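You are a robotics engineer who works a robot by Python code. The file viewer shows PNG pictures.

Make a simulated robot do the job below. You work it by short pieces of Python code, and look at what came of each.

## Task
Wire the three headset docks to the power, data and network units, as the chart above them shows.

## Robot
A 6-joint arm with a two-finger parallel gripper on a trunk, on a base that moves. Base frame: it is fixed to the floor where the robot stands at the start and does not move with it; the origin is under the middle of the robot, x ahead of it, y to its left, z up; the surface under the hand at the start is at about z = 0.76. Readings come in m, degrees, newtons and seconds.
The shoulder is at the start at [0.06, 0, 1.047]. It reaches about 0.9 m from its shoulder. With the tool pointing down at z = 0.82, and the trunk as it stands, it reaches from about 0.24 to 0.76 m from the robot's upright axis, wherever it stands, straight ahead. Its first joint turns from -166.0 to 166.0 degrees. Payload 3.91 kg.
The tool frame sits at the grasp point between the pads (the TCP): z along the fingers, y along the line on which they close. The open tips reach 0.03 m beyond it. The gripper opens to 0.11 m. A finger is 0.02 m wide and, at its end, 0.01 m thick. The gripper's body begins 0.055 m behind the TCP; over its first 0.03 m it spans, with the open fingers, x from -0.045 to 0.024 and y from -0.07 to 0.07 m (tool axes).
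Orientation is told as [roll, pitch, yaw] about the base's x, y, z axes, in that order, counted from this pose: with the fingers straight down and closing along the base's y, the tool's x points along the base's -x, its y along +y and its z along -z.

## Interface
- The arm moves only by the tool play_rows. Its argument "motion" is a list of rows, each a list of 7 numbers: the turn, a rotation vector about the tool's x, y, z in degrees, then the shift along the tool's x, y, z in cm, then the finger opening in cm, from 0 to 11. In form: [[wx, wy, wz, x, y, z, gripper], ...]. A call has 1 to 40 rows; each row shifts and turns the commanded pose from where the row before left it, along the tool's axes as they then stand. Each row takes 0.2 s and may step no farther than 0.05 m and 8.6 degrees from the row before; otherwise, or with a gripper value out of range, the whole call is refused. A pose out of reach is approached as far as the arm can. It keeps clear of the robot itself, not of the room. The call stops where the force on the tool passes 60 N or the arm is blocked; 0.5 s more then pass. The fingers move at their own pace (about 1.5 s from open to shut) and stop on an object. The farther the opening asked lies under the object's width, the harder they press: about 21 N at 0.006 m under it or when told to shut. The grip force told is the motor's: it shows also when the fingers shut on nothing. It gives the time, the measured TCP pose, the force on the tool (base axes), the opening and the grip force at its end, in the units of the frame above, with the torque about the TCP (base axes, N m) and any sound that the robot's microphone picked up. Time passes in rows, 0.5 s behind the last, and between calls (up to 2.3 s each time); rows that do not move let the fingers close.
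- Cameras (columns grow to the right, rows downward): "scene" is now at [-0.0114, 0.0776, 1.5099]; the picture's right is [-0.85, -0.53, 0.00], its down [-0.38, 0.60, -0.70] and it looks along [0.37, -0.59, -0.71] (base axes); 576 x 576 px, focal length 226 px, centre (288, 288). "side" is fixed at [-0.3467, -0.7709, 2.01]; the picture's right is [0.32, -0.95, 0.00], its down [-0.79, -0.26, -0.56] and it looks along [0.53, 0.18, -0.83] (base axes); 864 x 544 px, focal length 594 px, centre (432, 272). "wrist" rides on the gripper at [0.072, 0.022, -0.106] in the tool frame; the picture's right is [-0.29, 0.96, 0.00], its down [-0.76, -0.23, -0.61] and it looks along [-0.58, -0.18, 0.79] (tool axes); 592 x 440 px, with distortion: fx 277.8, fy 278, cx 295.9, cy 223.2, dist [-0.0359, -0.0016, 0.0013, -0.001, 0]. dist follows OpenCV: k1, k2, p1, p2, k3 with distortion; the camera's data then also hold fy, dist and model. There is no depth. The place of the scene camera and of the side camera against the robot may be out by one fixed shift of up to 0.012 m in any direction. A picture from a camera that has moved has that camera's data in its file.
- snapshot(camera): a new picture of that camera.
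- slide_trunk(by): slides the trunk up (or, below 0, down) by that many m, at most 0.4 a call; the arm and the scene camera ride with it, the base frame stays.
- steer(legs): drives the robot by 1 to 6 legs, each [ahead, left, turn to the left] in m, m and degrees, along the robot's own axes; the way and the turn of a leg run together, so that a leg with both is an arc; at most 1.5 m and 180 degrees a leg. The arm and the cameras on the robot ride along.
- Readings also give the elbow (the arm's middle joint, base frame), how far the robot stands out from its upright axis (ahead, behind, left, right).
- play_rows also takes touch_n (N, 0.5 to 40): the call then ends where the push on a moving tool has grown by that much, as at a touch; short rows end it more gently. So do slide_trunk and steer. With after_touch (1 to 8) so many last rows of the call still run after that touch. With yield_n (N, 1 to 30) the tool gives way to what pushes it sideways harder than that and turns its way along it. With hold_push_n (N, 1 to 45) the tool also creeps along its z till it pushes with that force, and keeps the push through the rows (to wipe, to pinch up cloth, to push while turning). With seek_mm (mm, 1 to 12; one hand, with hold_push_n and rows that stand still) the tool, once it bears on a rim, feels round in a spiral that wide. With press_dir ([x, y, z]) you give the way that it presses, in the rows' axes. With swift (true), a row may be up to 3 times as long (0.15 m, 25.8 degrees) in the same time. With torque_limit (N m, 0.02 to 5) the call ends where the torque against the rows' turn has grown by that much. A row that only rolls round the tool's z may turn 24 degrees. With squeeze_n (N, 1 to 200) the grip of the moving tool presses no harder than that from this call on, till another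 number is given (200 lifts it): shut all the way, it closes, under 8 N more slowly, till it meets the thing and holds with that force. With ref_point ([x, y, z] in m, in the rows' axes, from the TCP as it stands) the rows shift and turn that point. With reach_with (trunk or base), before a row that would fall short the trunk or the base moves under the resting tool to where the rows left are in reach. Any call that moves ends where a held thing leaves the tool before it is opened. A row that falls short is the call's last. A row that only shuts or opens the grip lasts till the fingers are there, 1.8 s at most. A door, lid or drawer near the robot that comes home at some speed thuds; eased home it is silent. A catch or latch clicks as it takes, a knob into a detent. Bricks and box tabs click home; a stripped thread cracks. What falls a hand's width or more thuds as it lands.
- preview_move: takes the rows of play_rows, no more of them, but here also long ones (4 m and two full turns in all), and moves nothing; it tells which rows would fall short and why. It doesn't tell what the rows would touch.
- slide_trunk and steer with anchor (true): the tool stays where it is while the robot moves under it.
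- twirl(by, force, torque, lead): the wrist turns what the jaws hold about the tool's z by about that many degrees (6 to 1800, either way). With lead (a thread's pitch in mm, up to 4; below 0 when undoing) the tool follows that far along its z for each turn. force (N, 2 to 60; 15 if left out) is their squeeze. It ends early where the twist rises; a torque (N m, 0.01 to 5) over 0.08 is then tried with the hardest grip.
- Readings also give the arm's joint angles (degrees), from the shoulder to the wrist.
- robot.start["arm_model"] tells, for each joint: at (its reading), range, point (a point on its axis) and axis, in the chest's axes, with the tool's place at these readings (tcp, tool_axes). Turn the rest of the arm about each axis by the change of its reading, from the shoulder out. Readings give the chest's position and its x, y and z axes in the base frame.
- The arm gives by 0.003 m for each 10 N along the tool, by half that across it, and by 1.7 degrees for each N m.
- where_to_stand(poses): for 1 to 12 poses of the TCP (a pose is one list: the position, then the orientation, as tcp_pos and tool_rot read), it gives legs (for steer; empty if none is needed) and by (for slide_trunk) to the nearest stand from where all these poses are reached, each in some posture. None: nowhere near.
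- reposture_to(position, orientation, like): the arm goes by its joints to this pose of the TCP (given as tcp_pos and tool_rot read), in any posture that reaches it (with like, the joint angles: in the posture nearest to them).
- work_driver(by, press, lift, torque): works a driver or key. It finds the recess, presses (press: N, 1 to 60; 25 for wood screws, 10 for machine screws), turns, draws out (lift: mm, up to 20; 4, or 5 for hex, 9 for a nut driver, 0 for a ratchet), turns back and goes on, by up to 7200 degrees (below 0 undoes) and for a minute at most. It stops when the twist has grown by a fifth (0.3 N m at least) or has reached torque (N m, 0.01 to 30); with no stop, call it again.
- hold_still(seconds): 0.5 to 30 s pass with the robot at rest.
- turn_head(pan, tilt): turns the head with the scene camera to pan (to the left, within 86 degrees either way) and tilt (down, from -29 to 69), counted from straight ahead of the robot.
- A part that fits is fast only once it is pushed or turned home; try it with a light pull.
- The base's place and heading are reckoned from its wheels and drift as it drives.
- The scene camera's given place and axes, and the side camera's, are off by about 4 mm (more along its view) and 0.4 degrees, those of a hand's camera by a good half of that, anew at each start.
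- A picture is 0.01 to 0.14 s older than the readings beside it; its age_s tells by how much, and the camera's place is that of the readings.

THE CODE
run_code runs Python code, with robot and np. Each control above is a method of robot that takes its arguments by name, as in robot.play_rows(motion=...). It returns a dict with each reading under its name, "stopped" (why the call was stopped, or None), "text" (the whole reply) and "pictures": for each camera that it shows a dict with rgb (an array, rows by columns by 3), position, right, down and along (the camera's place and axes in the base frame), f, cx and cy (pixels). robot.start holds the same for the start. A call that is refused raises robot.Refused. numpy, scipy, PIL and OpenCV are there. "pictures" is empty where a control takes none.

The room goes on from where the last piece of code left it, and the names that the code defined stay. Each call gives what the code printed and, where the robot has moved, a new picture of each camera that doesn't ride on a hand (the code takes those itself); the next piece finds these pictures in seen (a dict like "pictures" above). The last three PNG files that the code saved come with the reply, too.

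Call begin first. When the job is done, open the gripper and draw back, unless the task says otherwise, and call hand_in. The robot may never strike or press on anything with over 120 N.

Request:
begin()

```text
The code runs in /workdir/runs/start0.
time: 0.0
tcp_pos: [0.4387, 0.1476, 0.9992]
tool_rot: [-0.1, 0.0, 0.0]
force: [-0.6, -0.2, 0.7]
moment: [0.01, -0.01, -0.01]
gripper_width: 0.11
grip_force: 0.0
joint angles: [-21.3, 24.7, 0.0, 93.6, 0.0, 61.7, 21.2]
elbow: [0.1779, 0.0471, 1.3898]
trunk travel left (down, up): [-0.487, 0.103]
robot x, y, heading: [0.0012, -0.0007, -0.1]
stands out: [0.492, 0.296, 0.296, 0.296]
chest position: [-0.0003, 0.0014, 1.0473]
chest axes: [[1.0, 0.0, -0.0005], [0.0, 1.0, -0.0007], [0.0005, 0.0007, 1.0]]
head pan, tilt: [-58.0, 45.6]
at 0 s; pictures: scene, side
```

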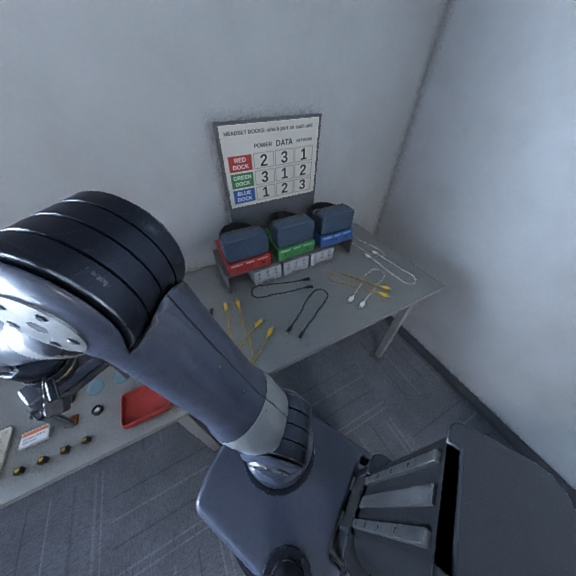

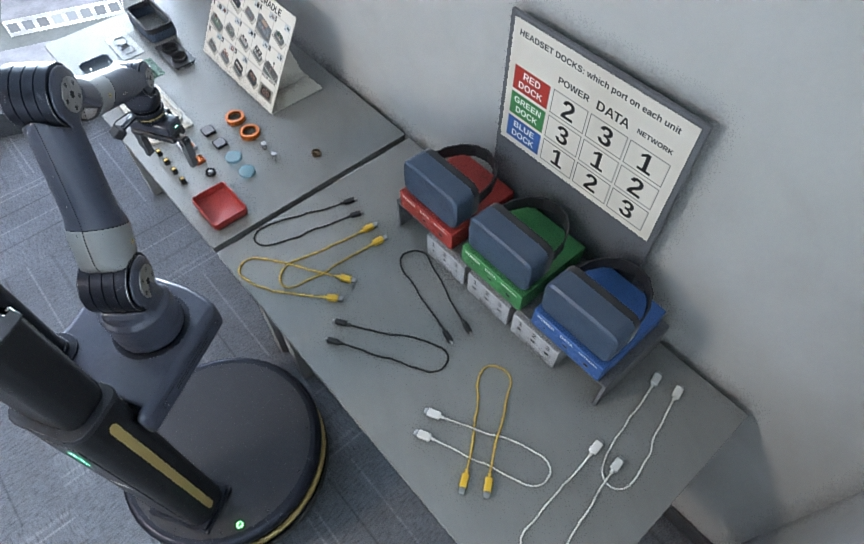

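```python
import cv2, json, os
from PIL import Image
for k,v in robot.start.items():
    if k!='pictures': print(k, v)
for k,v in robot.start['pictures'].items():
    print(k, {a:b for a,b in v.items() if a!='rgb'})
def crop(p, box, s, name):
    im = p['rgb'] if isinstance(p,dict) else p
    x0,y0,x1,y1=box
    c=cv2.resize(np.ascontiguousarray(im[y0:y1,x0:x1]),None,fx=s,fy=s,interpolation=cv2.INTER_CUBIC)
    Image.fromarray(c).save(name)
P=robot.start['pictures']
crop(P['side'],(380,120,700,420),4,'a.png')
crop(P['scene'],(190,100,450,380),4,'b.png')
print(os.listdir('.'))
```

```text
stopped None
text time: 0.0
tcp_pos: [0.4387, 0.1476, 0.9992]
tool_rot: [-0.1, 0.0, 0.0]
force: [-0.6, -0.2, 0.7]
moment: [0.01, -0.01, -0.01]
gripper_width: 0.11
grip_force: 0.0
joint angles: [-21.3, 24.7, 0.0, 93.6, 0.0, 61.7, 21.2]
elbow: [0.1779, 0.0471, 1.3898]
trunk travel left (down, up): [-0.487, 0.103]
robot x, y, heading: [0.0012, -0.0007, -0.1]
stands out: [0.492, 0.296, 0.296, 0.296]
chest position: [-0.0003, 0.0014, 1.0473]
chest axes: [[1.0, 0.0, -0.0005], [0.0, 1.0, -0.0007], [0.0005, 0.0007, 1.0]]
head pan, tilt: [-58.0, 45.6]
time 0.0
tcp_pos [0.4387, 0.1476, 0.9992]
tool_rot [-0.1, 0.0, 0.0]
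force [-0.6, -0.2, 0.7]
moment [0.01, -0.01, -0.01]
gripper_width 0.11
grip_force 0.0
joint angles [-21.3, 24.7, 0.0, 93.6, 0.0, 61.7, 21.2]
elbow [0.1779, 0.0471, 1.3898]
trunk travel left (down, up) [-0.487, 0.103]
robot x, y, heading [0.0012, -0.0007, -0.1]
stands out [0.492, 0.296, 0.296, 0.296]
chest position [-0.0003, 0.0014, 1.0473]
chest axes [[1.0, 0.0, -0.0005], [0.0, 1.0, -0.0007], [0.0005, 0.0007, 1.0]]
head pan, tilt [-58.0, 45.6]
arm_model {'at': [-21.26, 24.73, 0.0, 93.58, 0.01, 61.69, 21.25], 'range': [[-164.0, 164.0], [-84.0, 118.0], [0.0, 0.0], [2.0, 152.0], [-164.0, 164.0], [-115.0, 115.0], [-172.0, 172.0]], 'point': [[0.0595, -0.0007, -0.1654], [0.0594, -0.0008, 0.0002], [0.102, 0.0157, 0.0994], [0.1758, 0.0443, 0.3435], [0.2508, 0.0735, 0.2661], [0.4383, 0.1466, 0.1579], [0.4383, 0.1466, 0.0879]], 'axis': [[0.0005, 0.0007, -1.0], [-0.3626, 0.9319, 0.0005], [0.0, 0.0, 0.0], [-0.3626, 0.9319, 0.0005], [0.8207, 0.3196, -0.4736], [-0.3626, 0.9319, 0.0006], [0.0005, 0.0008, -1.0]], 'slides': [False, False, False, False, False, False, False], 'tcp': [0.4384, 0.1467, -0.0471], 'tool_axes': [[-1.0, -0.0002, -0.0005], [-0.0002, 1.0, 0.0008], [0.0005, 0.0008, -1.0]]}
scene {'position': array([-0.0114,  0.0776,  1.5099]), 'right': array([-8.477e-01, -5.305e-01,  8.000e-04]), 'down': array([-0.3793,  0.6049, -0.7002]), 'along': array([ 0.3709, -0.5938, -0.714 ]), 'f': 225.5, 'cx': 288.0, 'cy': 288.0, 'age_s': 0.036}
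wrist {'position': array([0.3675, 0.1705, 1.1059]), 'right': array([ 2.912e-01,  9.566e-01, -8.000e-04]), 'down': array([ 0.7608, -0.231 ,  0.6065]), 'along': array([ 0.58  , -0.1773, -0.7951]), 'f': 277.8, 'cx': 295.9, 'cy': 223.2, 'fy': 278.0, 'dist': array([-0.0359, -0.0016,  0.0013, -0.001 ,  0.    ]), 'model': 'radial', 'age_s': 0.038}
side {'position': array([-0.3467, -0.7709,  2.01  ]), 'right': array([ 0.3169, -0.9485,  0.    ]), 'down': array([-0.7852, -0.2624, -0.5609]), 'along': array([ 0.532 ,  0.1778, -0.8279]), 'f': 594.5, 'cx': 432.0, 'cy': 272.0, 'age_s': 0.113}
['now.json', '.link', '.new', 'a.png', '.mark', '.shown', 'printed.txt', 'pics', 'b.png']
at 0 s; pictures: a.png, b.png
```

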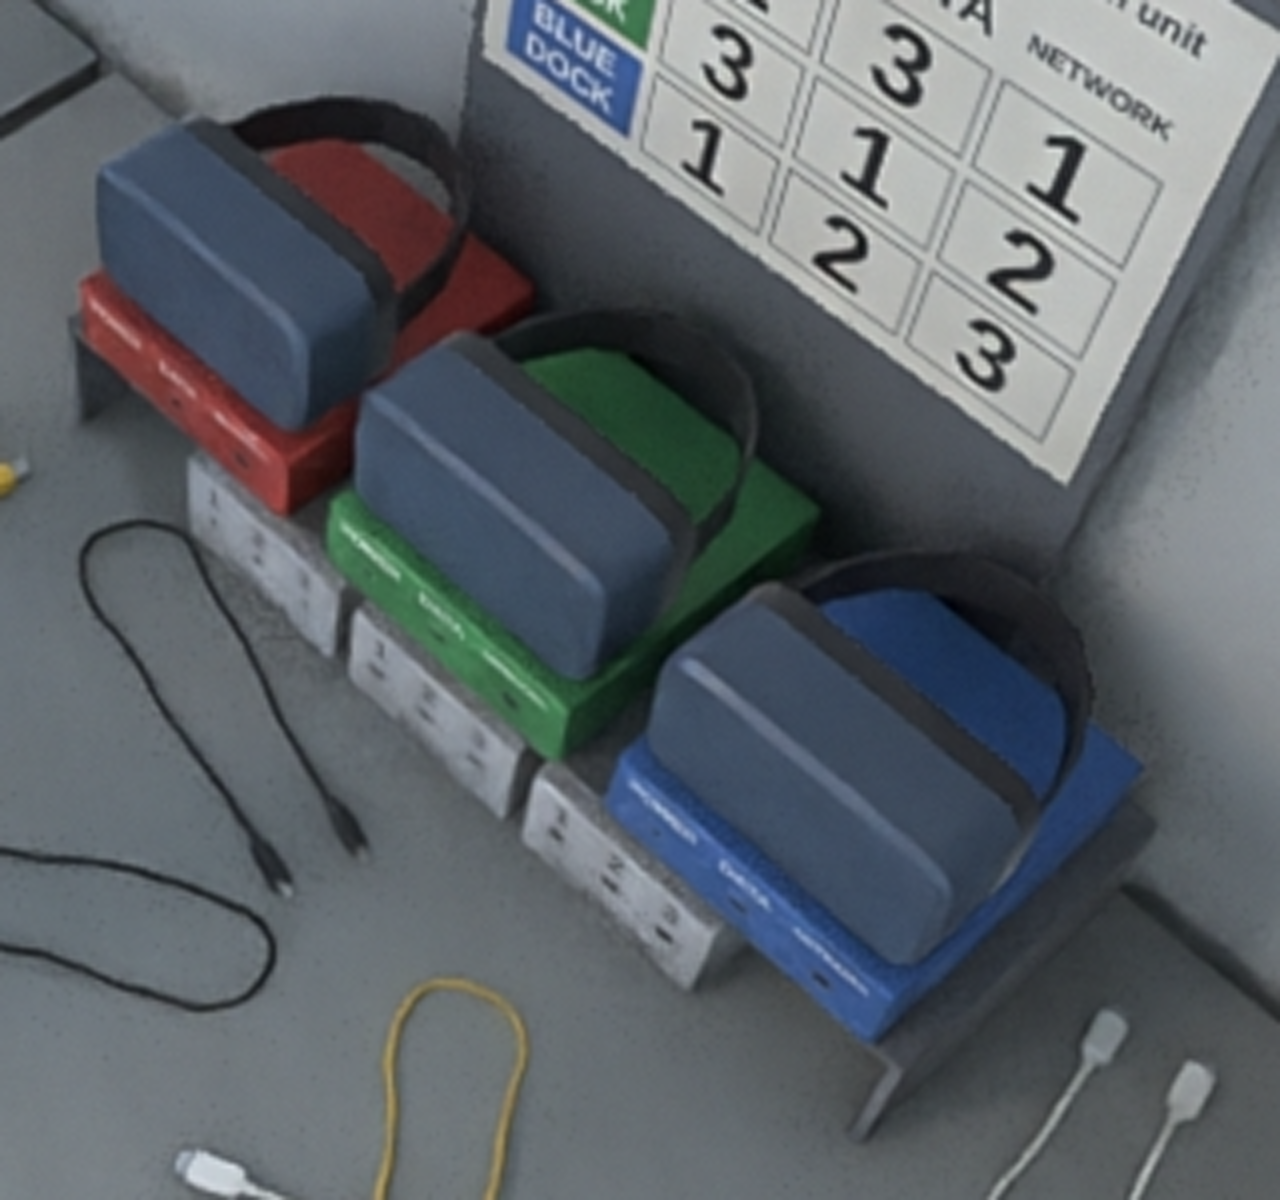

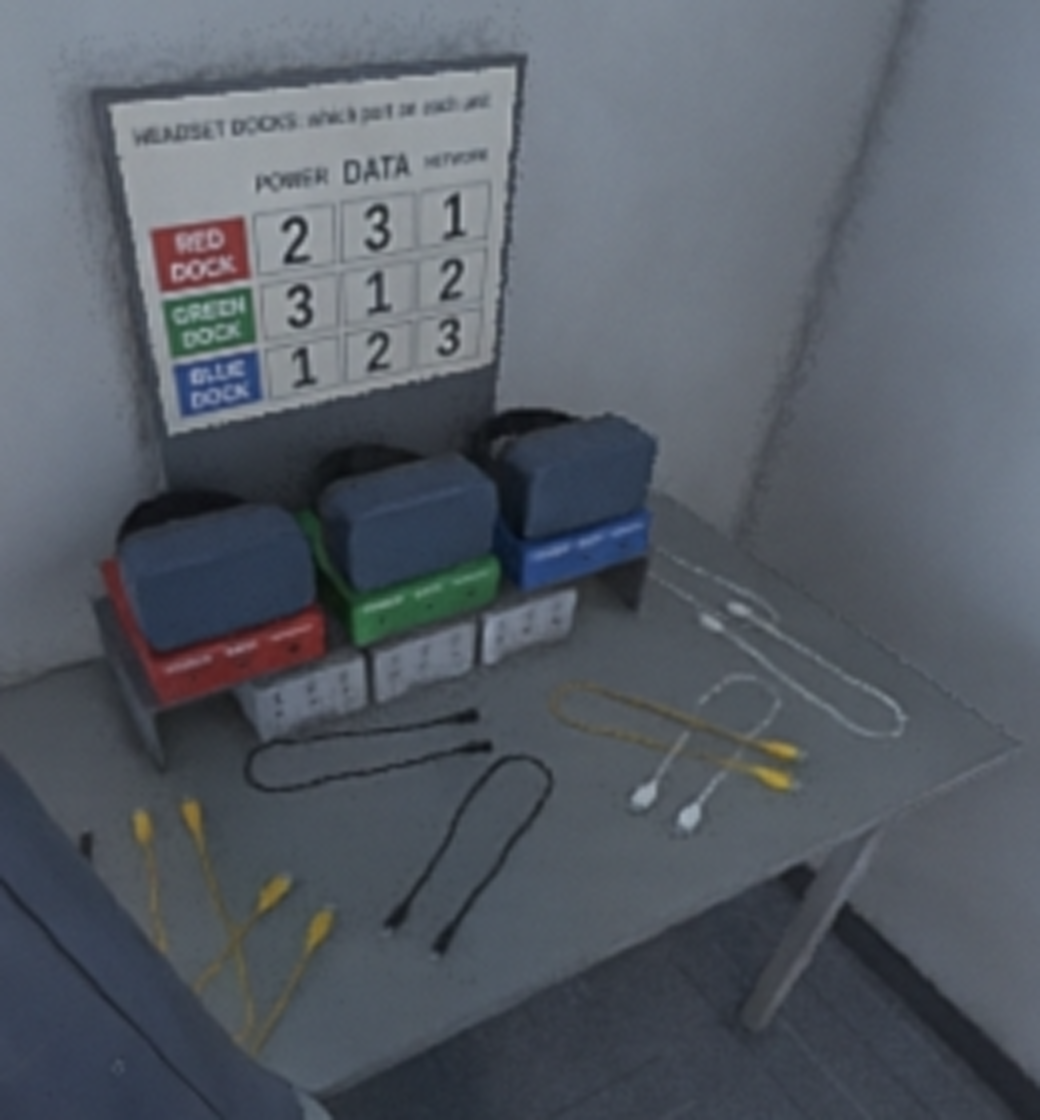

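```python
from scipy.spatial.transform import Rotation as Rot
np.set_printoptions(precision=4,suppress=True,linewidth=160)
def camK(p):
    return np.array([[p['f'],0,p['cx']],[0,p.get('fy',p['f']),p['cy']],[0,0,1.]]), np.array(p.get('dist',np.zeros(5)),float)
def camR(p):
    R=np.array([p['right'],p['down'],p['along']],float).T
    u,s,vt=np.linalg.svd(R); return u@vt
def proj(p,X):
    X=np.atleast_2d(np.asarray(X,float)); c=(X-p['position'])@camR(p)
    K,d=camK(p); x=c[:,0]/c[:,2]; y=c[:,1]/c[:,2]; r2=x*x+y*y
    k=1+d[0]*r2+d[1]*r2*r2+d[4]*r2**3
    xd=x*k+2*d[2]*x*y+d[3]*(r2+2*x*x); yd=y*k+d[2]*(r2+2*y*y)+2*d[3]*x*y
    uv=np.stack([K[0,0]*xd+K[0,2],K[1,1]*yd+K[1,2]],1)
    uv[(c[:,2]<=0)|(r2>4)]=-1e4
    return uv
def ray(p,uv):
    K,d=camK(p); n=cv2.undistortPointsIter(np.array(uv,float).reshape(-1,1,2),K,d,None,None,(3,30,1e-9)).reshape(-1,2)
    v=np.c_[n,np.ones(len(n))]@camR(p).T
    return v/np.linalg.norm(v,axis=1,keepdims=True)
def onplane(p,uv,z=0.76,ax=2):
    v=ray(p,uv); t=(z-p['position'][ax])/v[:,ax]
    return (p['position']+v*t[:,None]).squeeze()
def tri(obs):
    A=np.zeros((3,3));b=np.zeros(3)
    for p,uv in obs:
        v=ray(p,uv)[0];M=np.eye(3)-np.outer(v,v);A+=M;b+=M@p['position']
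    X=np.linalg.solve(A,b)
    return X,[ (proj(p,X)[0]-np.array(uv)).round(1) for p,uv in obs]
def ortho(p,xr,yr,z=0.76,res=0.001,name=None,grid=0.1):
    # up=+x, right=-y
    xs=np.arange(xr[1],xr[0],-res); ys=np.arange(yr[1],yr[0],-res)
    XX,YY=np.meshgrid(xs,ys,indexing='ij')
    uv=proj(p,np.c_[XX.ravel(),YY.ravel(),np.full(XX.size,z)]).astype(np.float32)
    im=cv2.remap(np.ascontiguousarray(p['rgb']),uv[:,0].reshape(XX.shape),uv[:,1].reshape(XX.shape),cv2.INTER_CUBIC)
    if grid:
        for x in np.arange(np.ceil(xr[0]/grid)*grid,xr[1],grid):
            r=int(round((xr[1]-x)/res)); im[min(r,len(xs)-1),::4]=(0,255,255); cv2.putText(im,'%.2f'%x,(2,r-2),0,0.4,(255,255,0),1)
        for y in np.arange(np.ceil(yr[0]/grid)*grid,yr[1],grid):
            c=int(round((yr[1]-y)/res)); im[::4,min(c,len(ys)-1)]=(0,255,255); cv2.putText(im,'%.2f'%y,(c+2,12),0,0.4,(255,255,0),1)
    if name: Image.fromarray(im).save(name)
    return im
ortho(P['side'],(0.0,1.0),(-1.5,0.0),name='a.png')
ortho(P['scene'],(0.0,1.0),(-1.5,0.0),name='b.png')
for a,b in [((190+165/4,100+702/4),(380+85/4,120+340/4)),((190+357/4,100+645/4),(380+330/4,120+560/4)),((190+522/4,100+588/4),(380+608/4,120+805/4)),((190+640/4,100+610/4),(380+860/4,120+1138/4)),((190+484/4,100+665/4),(380+527/4,120+845/4))]:
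    print(tri([(P['scene'],a),(P['side'],b)]))
```

```text
(array([ 0.5568, -0.3882,  0.8713]), [array([0.6, 0.5]), array([ 0.2, -1.2])])
(array([ 0.4466, -0.5821,  0.8638]), [array([0.2, 0.2]), array([ 0.1, -0.5])])
(array([ 0.3347, -0.7755,  0.8677]), [array([0.2, 0.2]), array([ 0.2, -0.7])])
(array([ 0.2333, -0.9549,  0.7638]), [array([-0.1, -0.1]), array([-0.1,  0.2])])
(array([ 0.3564, -0.7366,  0.7633]), [array([0.4, 0.4]), array([ 0.4, -1.1])])
at 0 s; pictures: a.png, b.png
```

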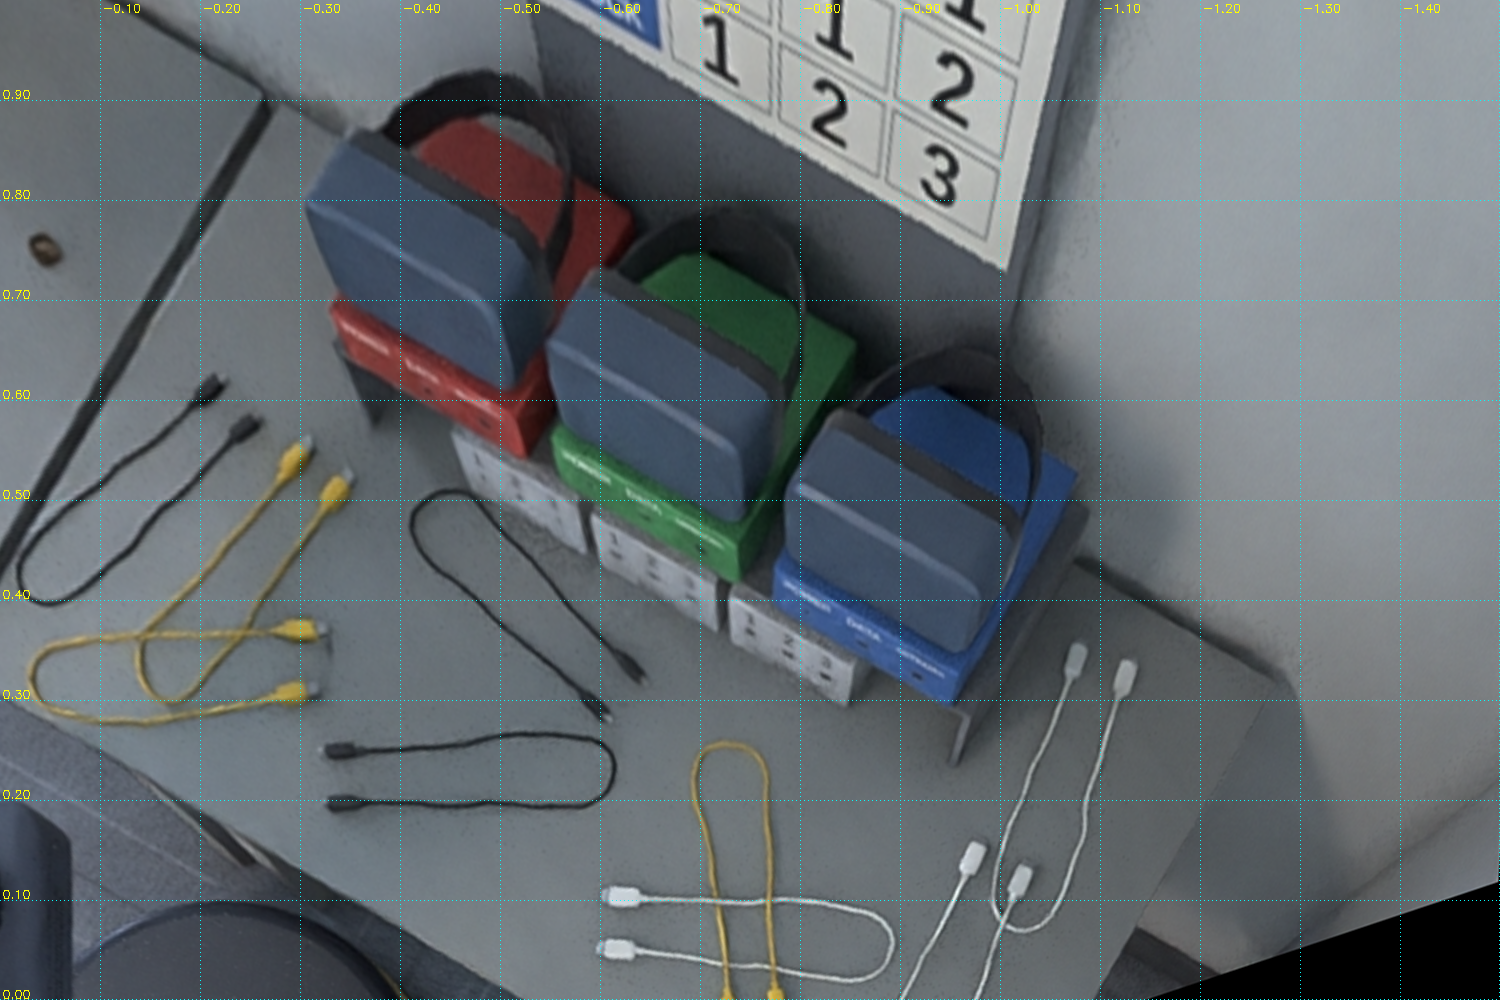

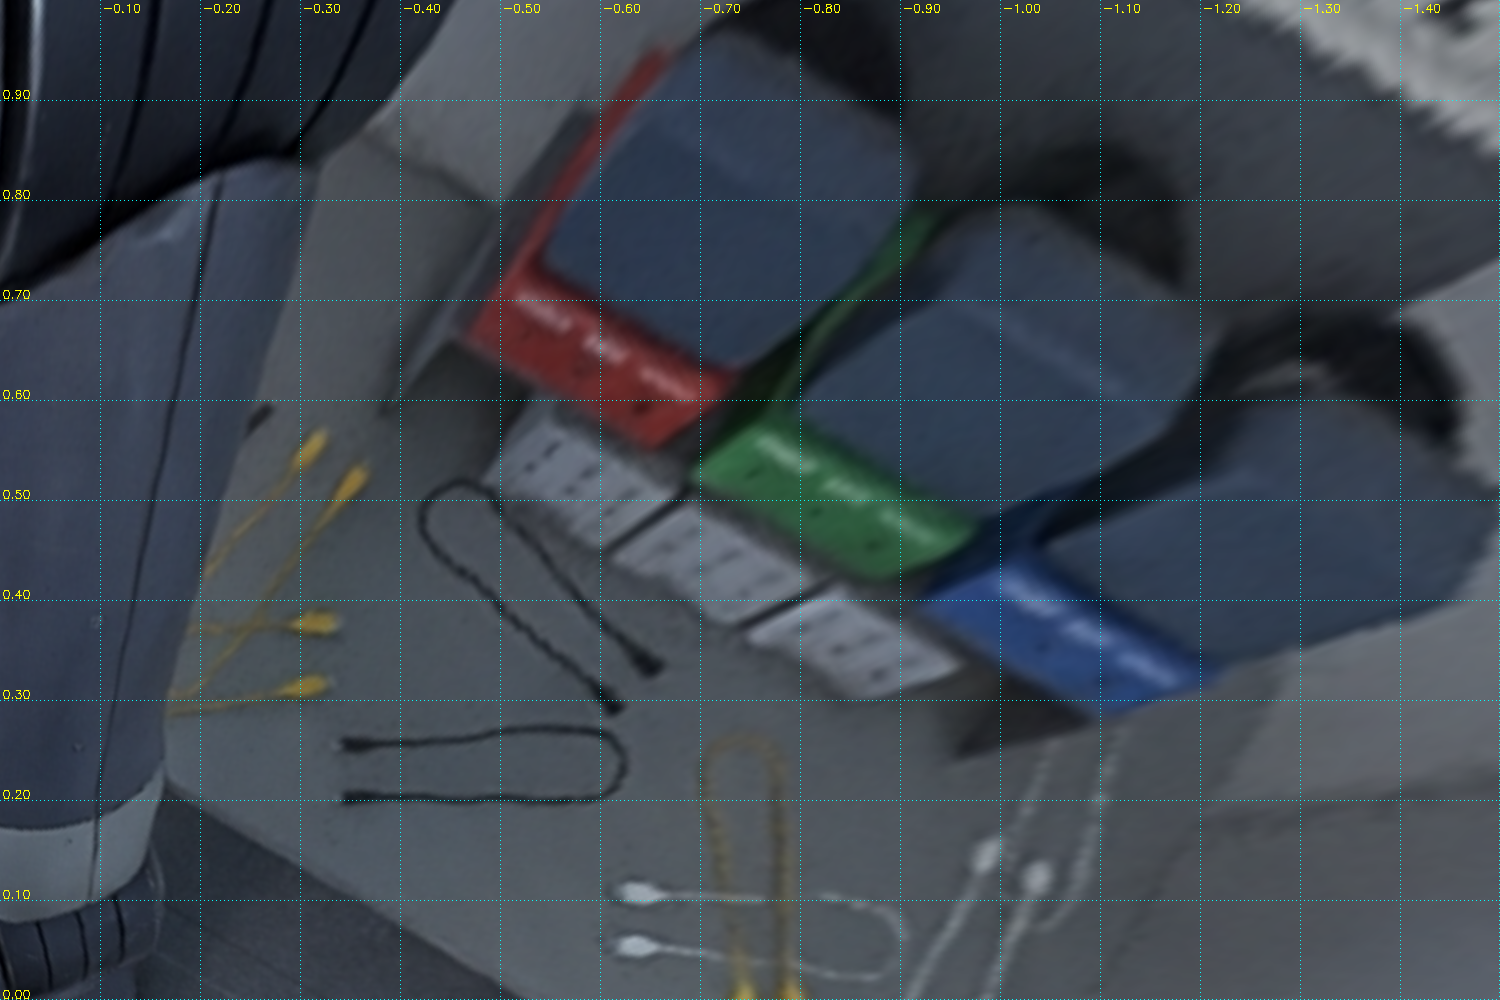

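```python
def snap(c='wrist',name=None,s=1):
    p=robot.snapshot(camera=c)['pictures'][c]
    if name:
        im=p['rgb'] if s==1 else cv2.resize(np.ascontiguousarray(p['rgb']),None,fx=s,fy=s,interpolation=cv2.INTER_CUBIC)
        Image.fromarray(im).save(name)
    return p
w=snap('wrist','a.png',2)
r=robot.turn_head(pan=-86,tilt=60); print(r['text'])
ortho(P['side'],(-0.6,1.0),(-1.5,0.5),z=0.0,res=0.002,name='b.png')
```

```text
time: 1.3
tcp_pos: [0.4391, 0.1475, 0.9992]
tool_rot: [-0.2, 0.1, 0.0]
force: [0.3, -0.7, 0.5]
moment: [0.03, 0.02, 0.01]
gripper_width: 0.11
grip_force: 0.0
joint angles: [-21.2, 24.8, 0.0, 93.5, 0.0, 61.8, 21.2]
elbow: [0.1779, 0.0471, 1.3898]
trunk travel left (down, up): [-0.487, 0.103]
robot x, y, heading: [0.0012, -0.0007, -0.1]
stands out: [0.493, 0.296, 0.296, 0.296]
chest position: [-0.0004, 0.0014, 1.0473]
chest axes: [[1.0, 0.0, -0.0005], [0.0, 1.0, -0.0007], [0.0005, 0.0007, 1.0]]
head pan, tilt: [-85.9, 59.9]
at 1 s; pictures: scene, side, a.png, b.png
```

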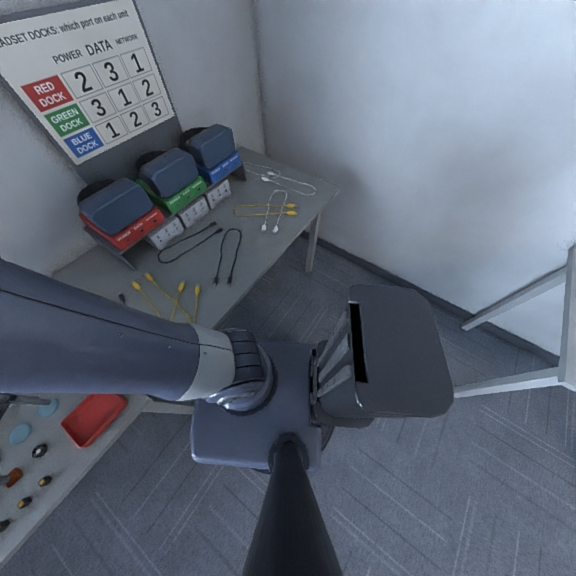

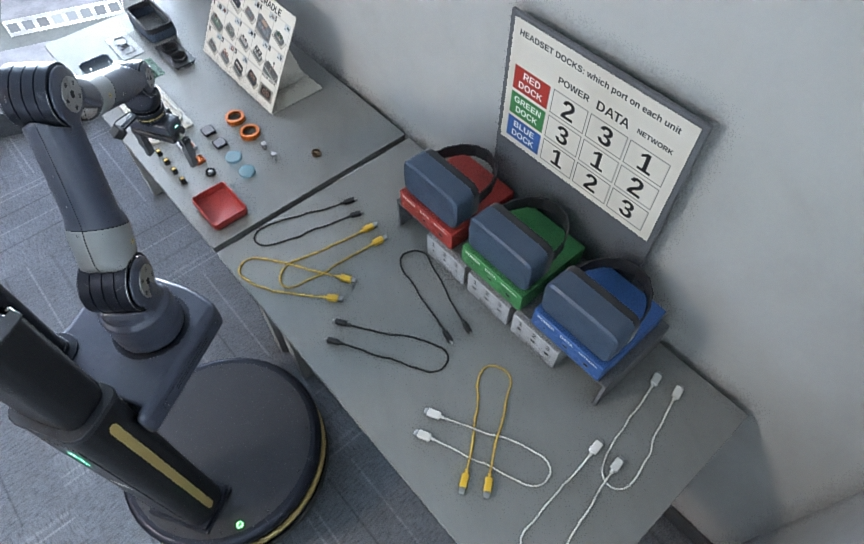

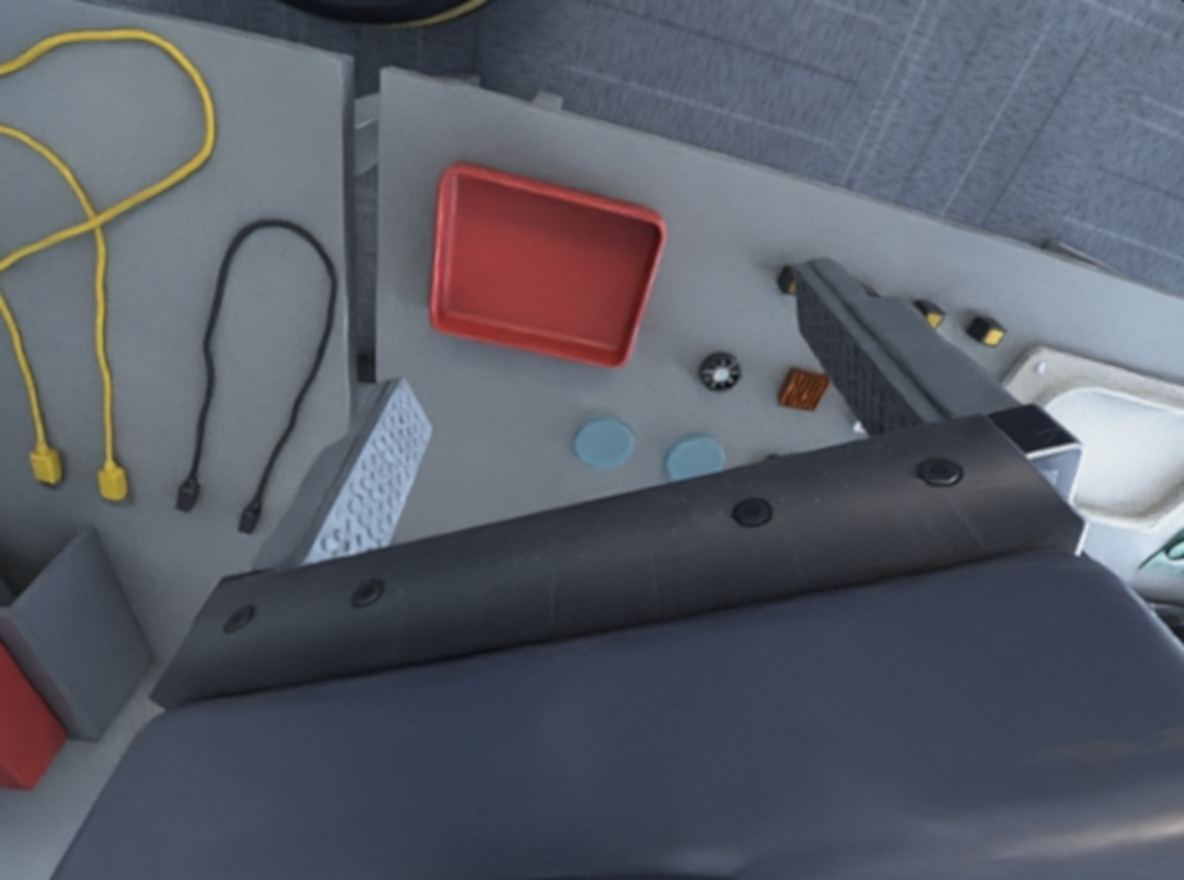

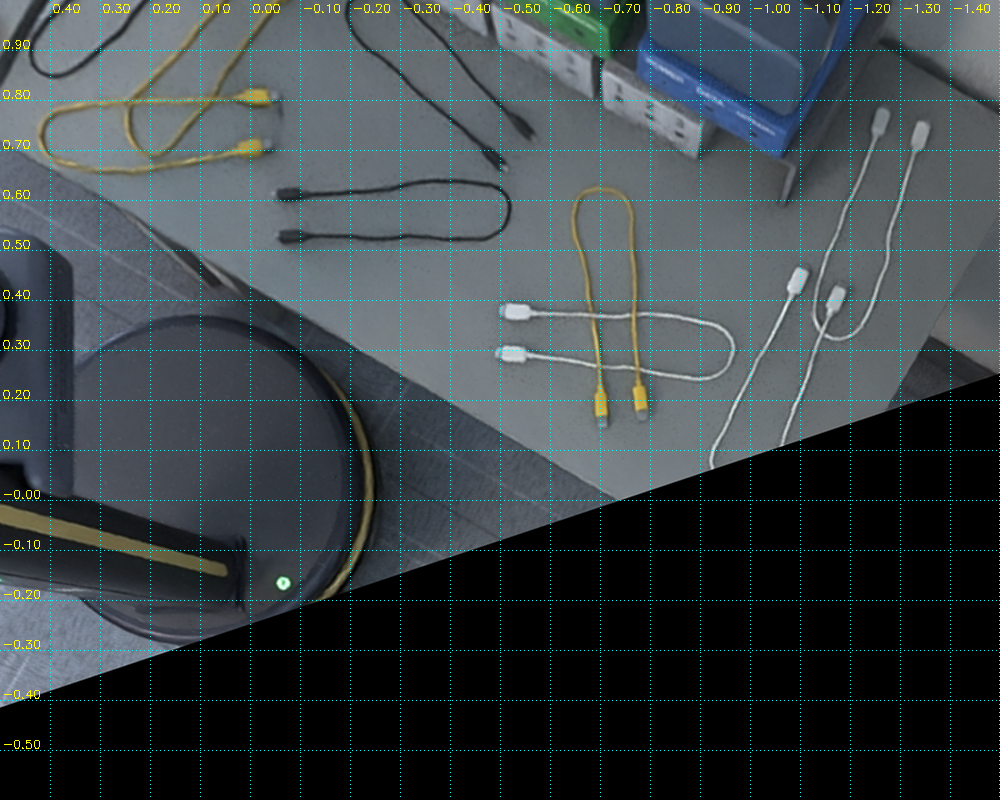

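```python
c30,s30=np.cos(np.radians(30)),np.sin(np.radians(30))
RT=np.array([[c30,s30,0],[-s30,c30,0],[0,0,1.]])  # table->base : columns u,v,z
def toT(X): return np.asarray(X)@RT
def toB(X): return np.asarray(X)@RT.T
sc=seen['scene']
for uv,z in [((463,328),0),((557,362),0),((380,280),0),((309,271),0),((568,250),0.76),((560,380),0.76),((338,189),0.76),((250,288),0.76)]:
    print(uv,toT(onplane(sc,uv,z)))
print('plate',[toT(onplane(sc,uv,0.87)) for uv in [(192,460),(320,468)]])
```

```text
(463, 328) [-0.787  -1.0871  0.    ]
(557, 362) [-1.3413 -1.186   0.    ]
(380, 280) [-0.1576 -1.1347  0.    ]
(309, 271) [ 0.3451 -0.8968  0.    ]
(568, 250) [-0.7101 -1.1095  0.76  ]
(560, 380) [-0.7122 -0.5024  0.76  ]
(338, 189) [ 0.2634 -0.9237  0.76  ]
(250, 288) [ 0.2671 -0.2279  0.76  ]
plate [array([0.0435, 0.2262, 0.87  ]), array([-0.1968,  0.0804,  0.87  ])]
at 1 s; pictures: none, as the robot has not moved
```

```python
r=robot.steer(legs=[[-0.035,0.02,0],[0,0,-30],[0,-0.37,0]]); print(r['text'])
r=robot.turn_head(pan=-10,tilt=50)
print(toT([*r['robot x, y, heading'][:2],0]))
```

```text
time: 5.7
tcp_pos: [0.2422, -0.381, 0.9995]
tool_rot: [-0.1, 0.1, -29.1]
force: [0.4, 0.7, 0.4]
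moment: [-0.01, -0.01, -0.02]
gripper_width: 0.11
grip_force: 0.1
joint angles: [-21.2, 24.8, 0.0, 93.5, 0.0, 61.8, 21.2]
elbow: [-0.0368, -0.3445, 1.389]
trunk travel left (down, up): [-0.487, 0.103]
robot x, y, heading: [-0.2136, -0.2964, -29.1]
stands out: [0.493, 0.296, 0.296, 0.296]
chest position: [-0.2127, -0.2947, 1.0478]
chest axes: [[0.8734, -0.4871, -0.0005], [0.4871, 0.8734, -0.0011], [0.001, 0.0007, 1.0]]
head pan, tilt: [-85.9, 59.9]
[-0.0367 -0.3634  0.    ]
at 8 s; pictures: scene, side
```

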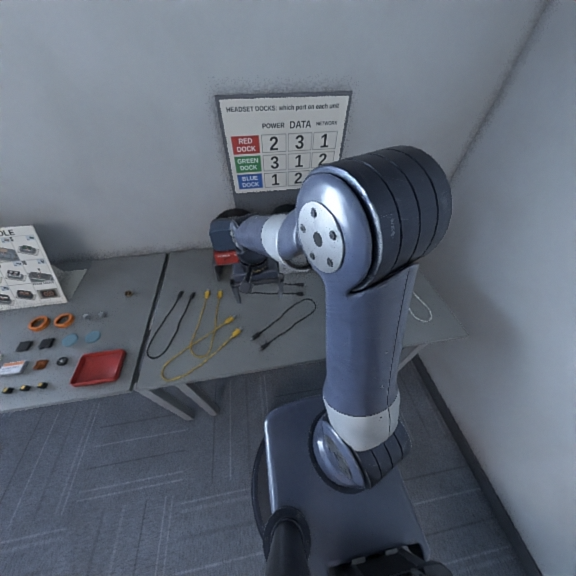

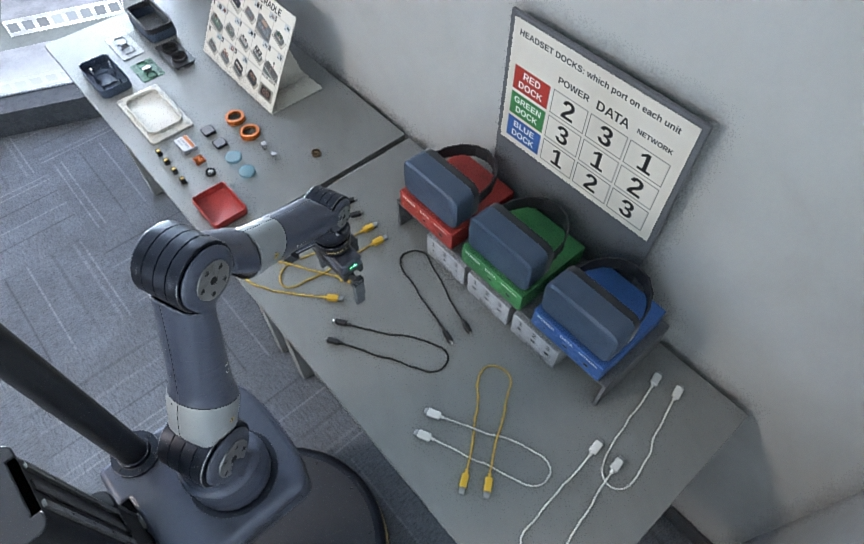

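```python
R0=np.diag([-1.,1,-1])
class S: pass
st=S(); st.r=r; st.grip=11.0; st.cmd=None
def poseof(r):
    return toT(np.array(r['tcp_pos'])), RT.T@Rot.from_euler('xyz',r['tool_rot'],degrees=True).as_matrix()@R0
def RR(yaw=0,tilt=0,roll=0):
    # roll about the horizontal approach axis
    return (Rot.from_euler('z',yaw,degrees=True)*Rot.from_euler('x',roll,degrees=True)*Rot.from_euler('y',-tilt,degrees=True)).as_matrix()@R0
def angs(R):
    a=Rot.from_matrix(R@R0).as_euler('ZXY',degrees=True); return np.array([a[0],-a[2],a[1]])
def camT(p):
    q=dict(p)
    for k in('position','right','down','along'): q[k]=toT(p[k])
    return q
def snap(c='wrist',name=None,s=2,rot=True):
    rr=robot.snapshot(camera=c); p=camT(rr['pictures'][c])
    if 'tcp_pos' in rr: p['tcp'],p['R']=poseof(rr)
    else: p['tcp'],p['R']=poseof(st.r)
    if name:
        im=cv2.resize(np.ascontiguousarray(p['rgb']),None,fx=s,fy=s,interpolation=cv2.INTER_CUBIC)
        if c=='wrist' and rot: im=im[::-1,::-1]
        Image.fromarray(im).save(name)
    return p
def mkrows(p0,Ra,p1,Rb,g,step=0.03,astep=6,n=None):
    rv=Rot.from_matrix(Ra.T@Rb).as_rotvec()
    if n is None: n=max(1,int(np.ceil(np.linalg.norm(p1-p0)/step)),int(np.ceil(np.degrees(np.linalg.norm(rv))/astep)))
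    rows=[];R=Ra.copy();dR=Rot.from_rotvec(rv/n).as_matrix()
    for i in range(n):
        rows.append([*np.degrees(rv/n),*(R.T@(p1-p0)/n*100),g]); R=R@dR
    return [[float(x) for x in w] for w in rows]
def brief(r):
    p,R=poseof(r)
    s='t=%.0f p=%s ang=%s F=%s w=%.4f gf=%.1f'%(r['time'],p,angs(R).round(1),toT(r['force']).round(1),r['gripper_width'],r['grip_force'])
    if r['stopped']: s+=' STOP:'+str(r['stopped'])
    known=('time','tcp_pos','tool_rot','force:','moment','gripper_width','grip_force','joint angles','elbow','trunk travel','robot x','stands out','chest','head pan')
    ex=[l for l in r['text'].split('\n') if l and not l.startswith(known)]
    return s+(' | '+' | '.join(ex) if ex else '')
def play(rows,v=True,**kw):
    r=robot.play_rows(motion=rows,**kw); st.r=r; st.grip=rows[-1][6]
    if v or r['stopped']: print(brief(r))
    return r
def cur(): return poseof(st.r)
def goto(p=None,R=None,g=None,step=0.03,astep=6,v=True,hold=0,**kw):
    p0,Ra=cur(); p=p0 if p is None else np.array(p,float); R=Ra if R is None else R; g=st.grip if g is None else g
    rows=mkrows(p0,Ra,p,R,g,step,astep)+[[0,0,0,0,0,0,g]]*hold
    for i in range(0,len(rows),40):
        r=play(rows[i:i+40],v,**kw)
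        if r['stopped']: break
    return r
def prev(p,R):
    p0,Ra=cur(); return robot.preview_move(motion=mkrows(p0,Ra,np.array(p,float),R,st.grip,0.1,20))['text']
print(brief(st.r))
print(prev([0.55,-0.375,0.90],RR(0,45)))
r=goto([0.52,-0.375,0.90],RR(0,45)); print(r['joint angles'])
w=snap('wrist','a.png'); print(w['position'],w['along'], w['tcp'])
```

```text
t=8 p=[ 0.4004 -0.2091  0.9996] ang=[ 0.9 -0.1 -0.1] F=[0.3 0.6 0.2] w=0.1100 gf=0.1
would fall short: row 3 (row 3: the arm can't take that pose from this posture; short by 0.039 m and 7.0 degrees; another posture of the arm reaches the last pose; with reach_with the robot looks for a place from which the rows are in reach)
t=10 p=[ 0.4964 -0.344   0.9201] ang=[ 0.2 36.   0. ] F=[ 0.7  0.3 -0.5] w=0.1100 gf=0.0 | out of reach, approached as far as the arm can: row 7 (row 7: the arm can't take that pose from this posture; short by 0.015 m and 3.0 degrees) | joints allow a turn about the tool's z of: [150.0, -250.0]
[-2.0, 32.4, 0.0, 109.6, -38.8, 2.5, 40.8]
[ 0.3744 -0.3224  0.9634] [ 0.9376 -0.1736 -0.3013] [ 0.4964 -0.344   0.9201]
at 10 s; pictures: scene, side, a.png
```

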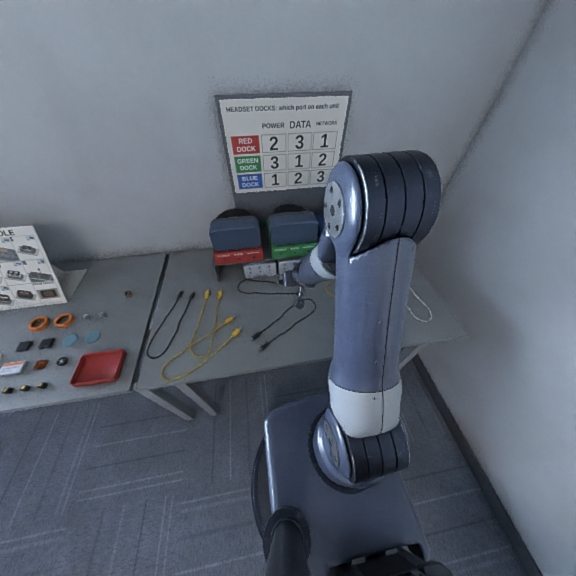

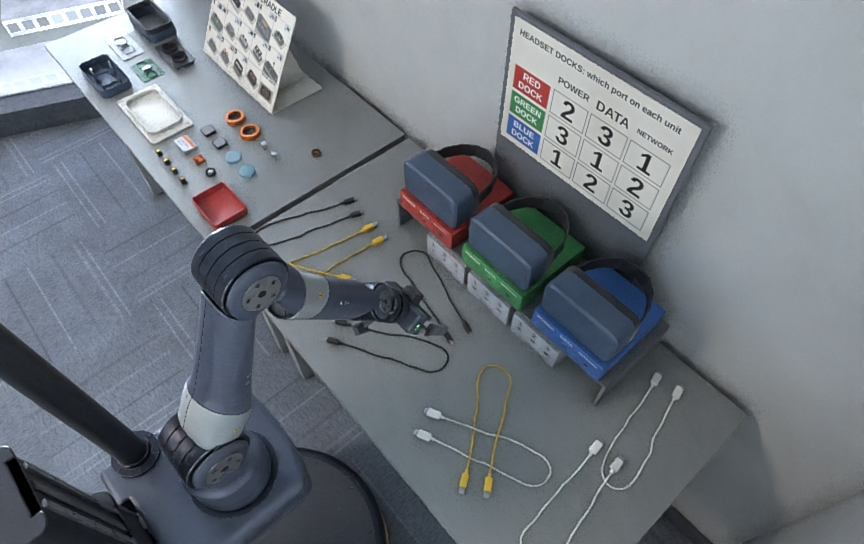

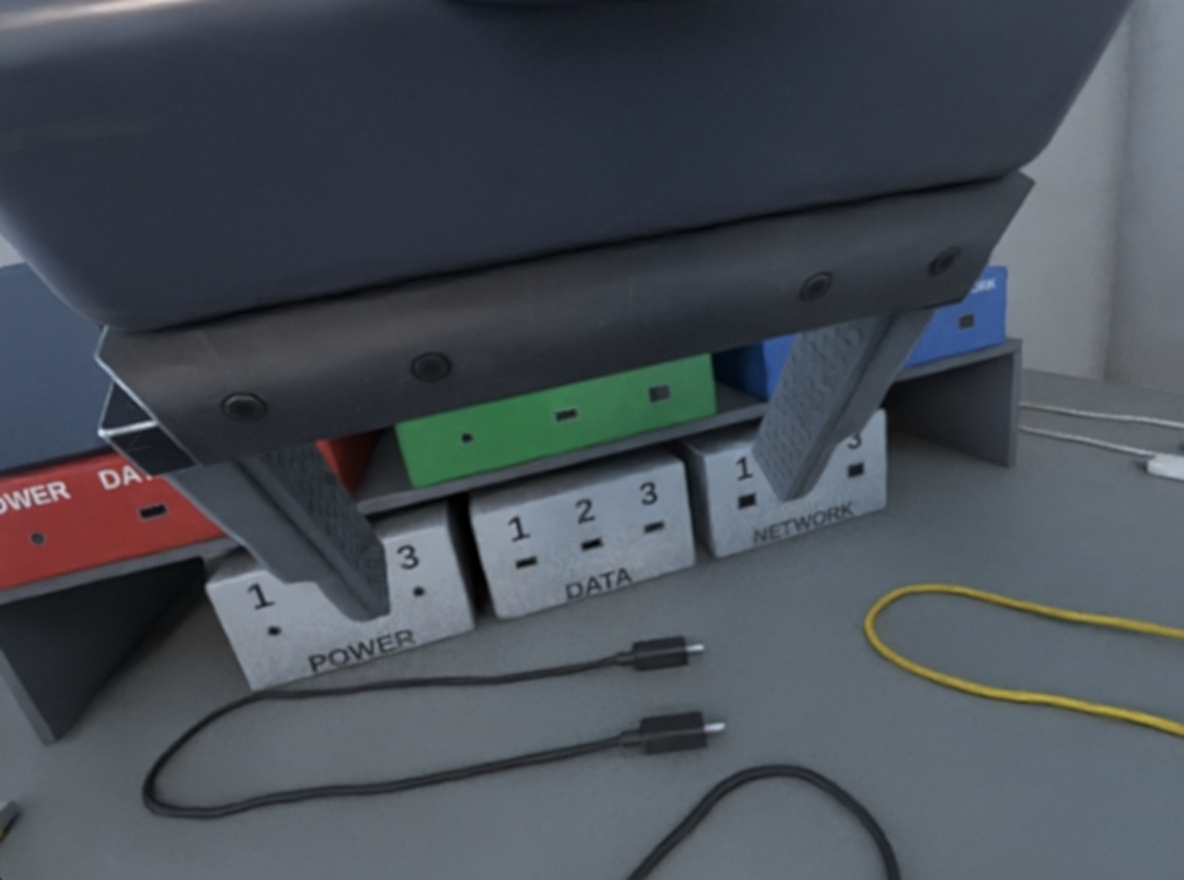

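```python
from scipy.optimize import least_squares
AM=robot.start['arm_model']; JI=[0,1,3,4,5,6]
def fk(q,chest=None):
    R=np.eye(3);t=np.zeros(3);pts=[]
    for i in range(7):
        pts.append(R@np.array(AM['point'][i])+t)
        if i==2: continue
        a=np.array(AM['axis'][i]);a=a/np.linalg.norm(a);p=np.array(AM['point'][i])
        Ri=Rot.from_rotvec(a*np.radians(q[i]-AM['at'][i])).as_matrix()
        t=t+R@(p-Ri@p);R=R@Ri
    p=R@np.array(AM['tcp'])+t; Rt=R@np.array(AM['tool_axes']).T
    if chest is not None:
        cp,cR=chest; return cp+cR@p,cR@Rt,[cp+cR@x for x in pts]
    return p,Rt,pts
def chestof(r,dz=0,du=0,dv=0): return toT(r['chest position'])+[du,dv,dz], RT.T@np.array(r['chest axes']).T
print(fk(st.r['joint angles'],chestof(st.r))[:2],cur())
def ik(p,R,q0,chest):
    def f(x):
        q=np.zeros(7);q[JI]=x;a,b,_=fk(q,chest)
        return np.r_[(a-p)*100,Rot.from_matrix(b.T@R).as_rotvec()*20]
    s=least_squares(f,np.array(q0)[JI]);q=np.zeros(7);q[JI]=s.x
    return q,np.abs(s.fun).max()
for dz in (0,-0.1,-0.2):
  for p in ([0.64,-0.375,0.81],[0.64,-0.2,0.81],[0.64,-0.1,0.9],[0.5,-0.375,0.78],[0.4,-0.375,0.78],[0.64,-0.66,0.9]):
    q,e=ik(np.array(p),RR(0,30),[0,40,0,80,0,30,0],chestof(st.r,dz)); print(dz,p,q.round(0),round(e,3))
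```

```text
(array([ 0.4956, -0.3446,  0.9218]), array([[-0.8082, -0.0053,  0.5888],
       [-0.0049,  1.    ,  0.0023],
       [-0.5889, -0.0011, -0.8082]])) (array([ 0.4964, -0.344 ,  0.9201]), array([[-0.809 , -0.0035,  0.5878],
       [-0.0028,  1.    ,  0.0021],
       [-0.5878,  0.    , -0.809 ]]))
0 [0.64, -0.375, 0.81] [ 2. 61.  0. 75.  3. 14. -4.] 0.0
0 [0.64, -0.2, 0.81] [-17.  64.   0.  69. -25.  21.  39.] 0.0
0 [0.64, -0.1, 0.9] [-26.  59.   0.  59. -22.  37.  42.] 0.0
0 [0.5, -0.375, 0.78] [  3.  55.   0. 104.  -6.  -9.   5.] 0.0
0 [0.4, -0.375, 0.78] [  3.  52.   0. 122.  -3. -24.   1.] 0.0
0 [0.64, -0.66, 0.9] [ 31.  61.   0.  54.  23.  40. -44.] 0.0
-0.1 [0.64, -0.375, 0.81] [ 2. 50.  0. 76.  2. 25. -3.] 0.0
-0.1 [0.64, -0.2, 0.81] [-17.  53.   0.  69. -17.  30.  30.] 0.0
-0.1 [0.64, -0.1, 0.9] [-26.  51.   0.  55. -18.  48.  36.] 0.0
-0.1 [0.5, -0.375, 0.78] [  3.  39.   0. 106.  10.   5. -12.] 0.0
-0.1 [0.4, -0.375, 0.78] [  3.  31.   0. 124. -14.  -5.  12.] 0.0
-0.1 [0.64, -0.66, 0.9] [ 31.  54.   0.  50.  19.  51. -39.] 0.0
-0.2 [0.64, -0.375, 0.81] [ 2. 41.  0. 71.  1. 38. -2.] 0.0
-0.2 [0.64, -0.2, 0.81] [-17.  44.   0.  65. -13.  42.  25.] 0.0
-0.2 [0.64, -0.1, 0.9] [-26.  47.   0.  46. -15.  62.  31.] 0.0
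-0.2 [0.5, -0.375, 0.78] [  3.  26.   0. 103.   3.  22.  -4.] 0.0
-0.2 [0.4, -0.375, 0.78] [  3.  13.   0. 120.   4.  17.  -6.] 0.0
-0.2 [0.64, -0.66, 0.9] [ 31.  50.   0.  40.  16.  65. -34.] 0.0
at 10 s; pictures: none, as the robot has not moved
```

```python
r=goto([0.50,-0.365,0.93],RR(0,20)); print(r['joint angles'])
r=robot.slide_trunk(by=-0.22,anchor=True); st.r=r; print(r['text'])
```

```text
t=12 p=[ 0.499  -0.3639  0.9312] ang=[-0.  20.1  0.2] F=[ 0.   0.7 -0.7] w=0.1100 gf=0.2 | joints allow a turn about the tool's z of: [170.0, -170.0]
[1.3, 33.0, 0.0, 98.2, 0.6, 28.5, -0.8]
time: 15.4
tcp_pos: [0.2508, -0.5649, 0.9326]
tool_rot: [0.1, -20.1, -30.2]
force: [-0.8, 0.1, 1.4]
moment: [-0.02, -0.01, 0.02]
gripper_width: 0.11
grip_force: 0.1
joint angles: [1.3, 16.4, 0.0, 78.8, 0.3, 64.5, -0.4]
elbow: [-0.0978, -0.3614, 1.1873]
trunk travel left (down, up): [-0.267, 0.323]
robot x, y, heading: [-0.2135, -0.2964, -29.1]
stands out: [0.559, 0.296, 0.296, 0.296]
chest position: [-0.2134, -0.2961, 0.8292]
chest axes: [[0.8734, -0.487, -0.0005], [0.487, 0.8734, -0.0004], [0.0007, 0.0001, 1.0]]
head pan, tilt: [-10.1, 49.9]
at 15 s; pictures: scene, side
```

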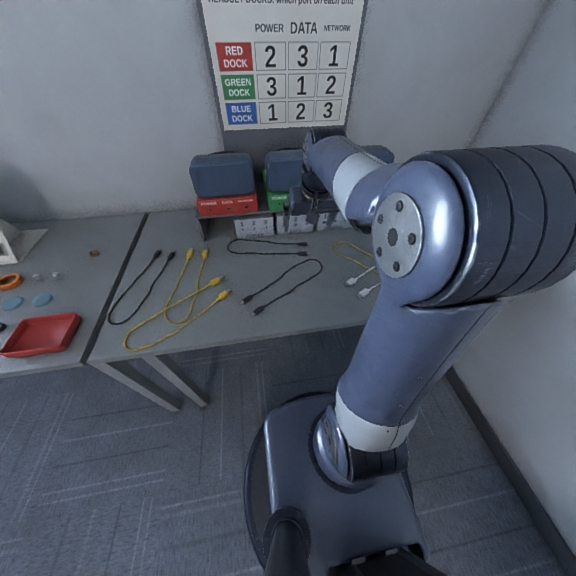

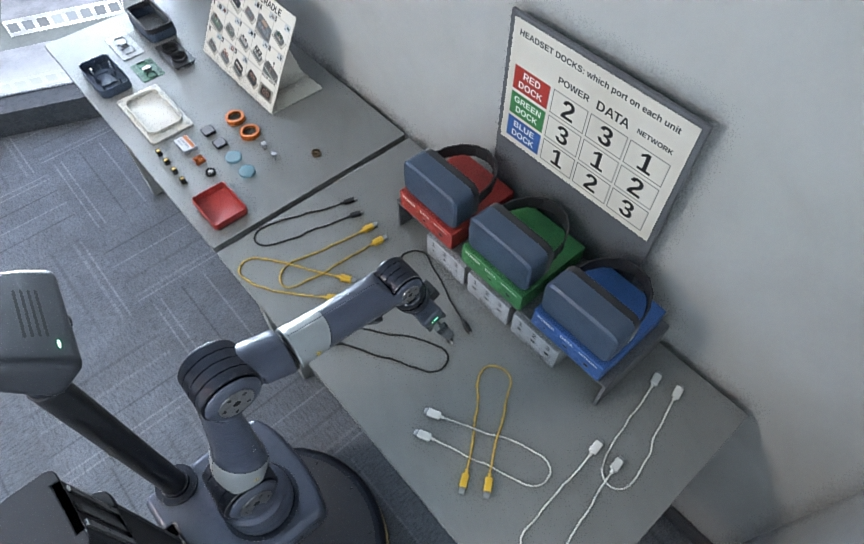

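```python
V={}
for i,v in enumerate((-0.24,-0.375,-0.51)):
    goto([0.58,v,0.83],RR(0,30),hold=1)
    V['u%d'%i]=snap('wrist','abc'[i]+'.png')
```

```text
t=17 p=[ 0.5796 -0.2398  0.8295] ang=[ 0.5 29.7 -0.1] F=[-0.   0.1 -0.9] w=0.1100 gf=0.1 | joints allow a turn about the tool's z of: [150.0, -190.0]
t=18 p=[ 0.5792 -0.3748  0.8285] ang=[ 0.  30.3 -0.1] F=[ 1.  -0.2  0.5] w=0.1100 gf=0.1 | joints allow a turn about the tool's z of: [170.0, -170.0]
t=20 p=[ 0.5786 -0.5114  0.8299] ang=[-0.3 30.1  0.1] F=[0.  0.  0.6] w=0.1100 gf=0.0 | joints allow a turn about the tool's z of: [190.0, -140.0]
at 20 s; pictures: scene, side, a.png, b.png, c.png
```

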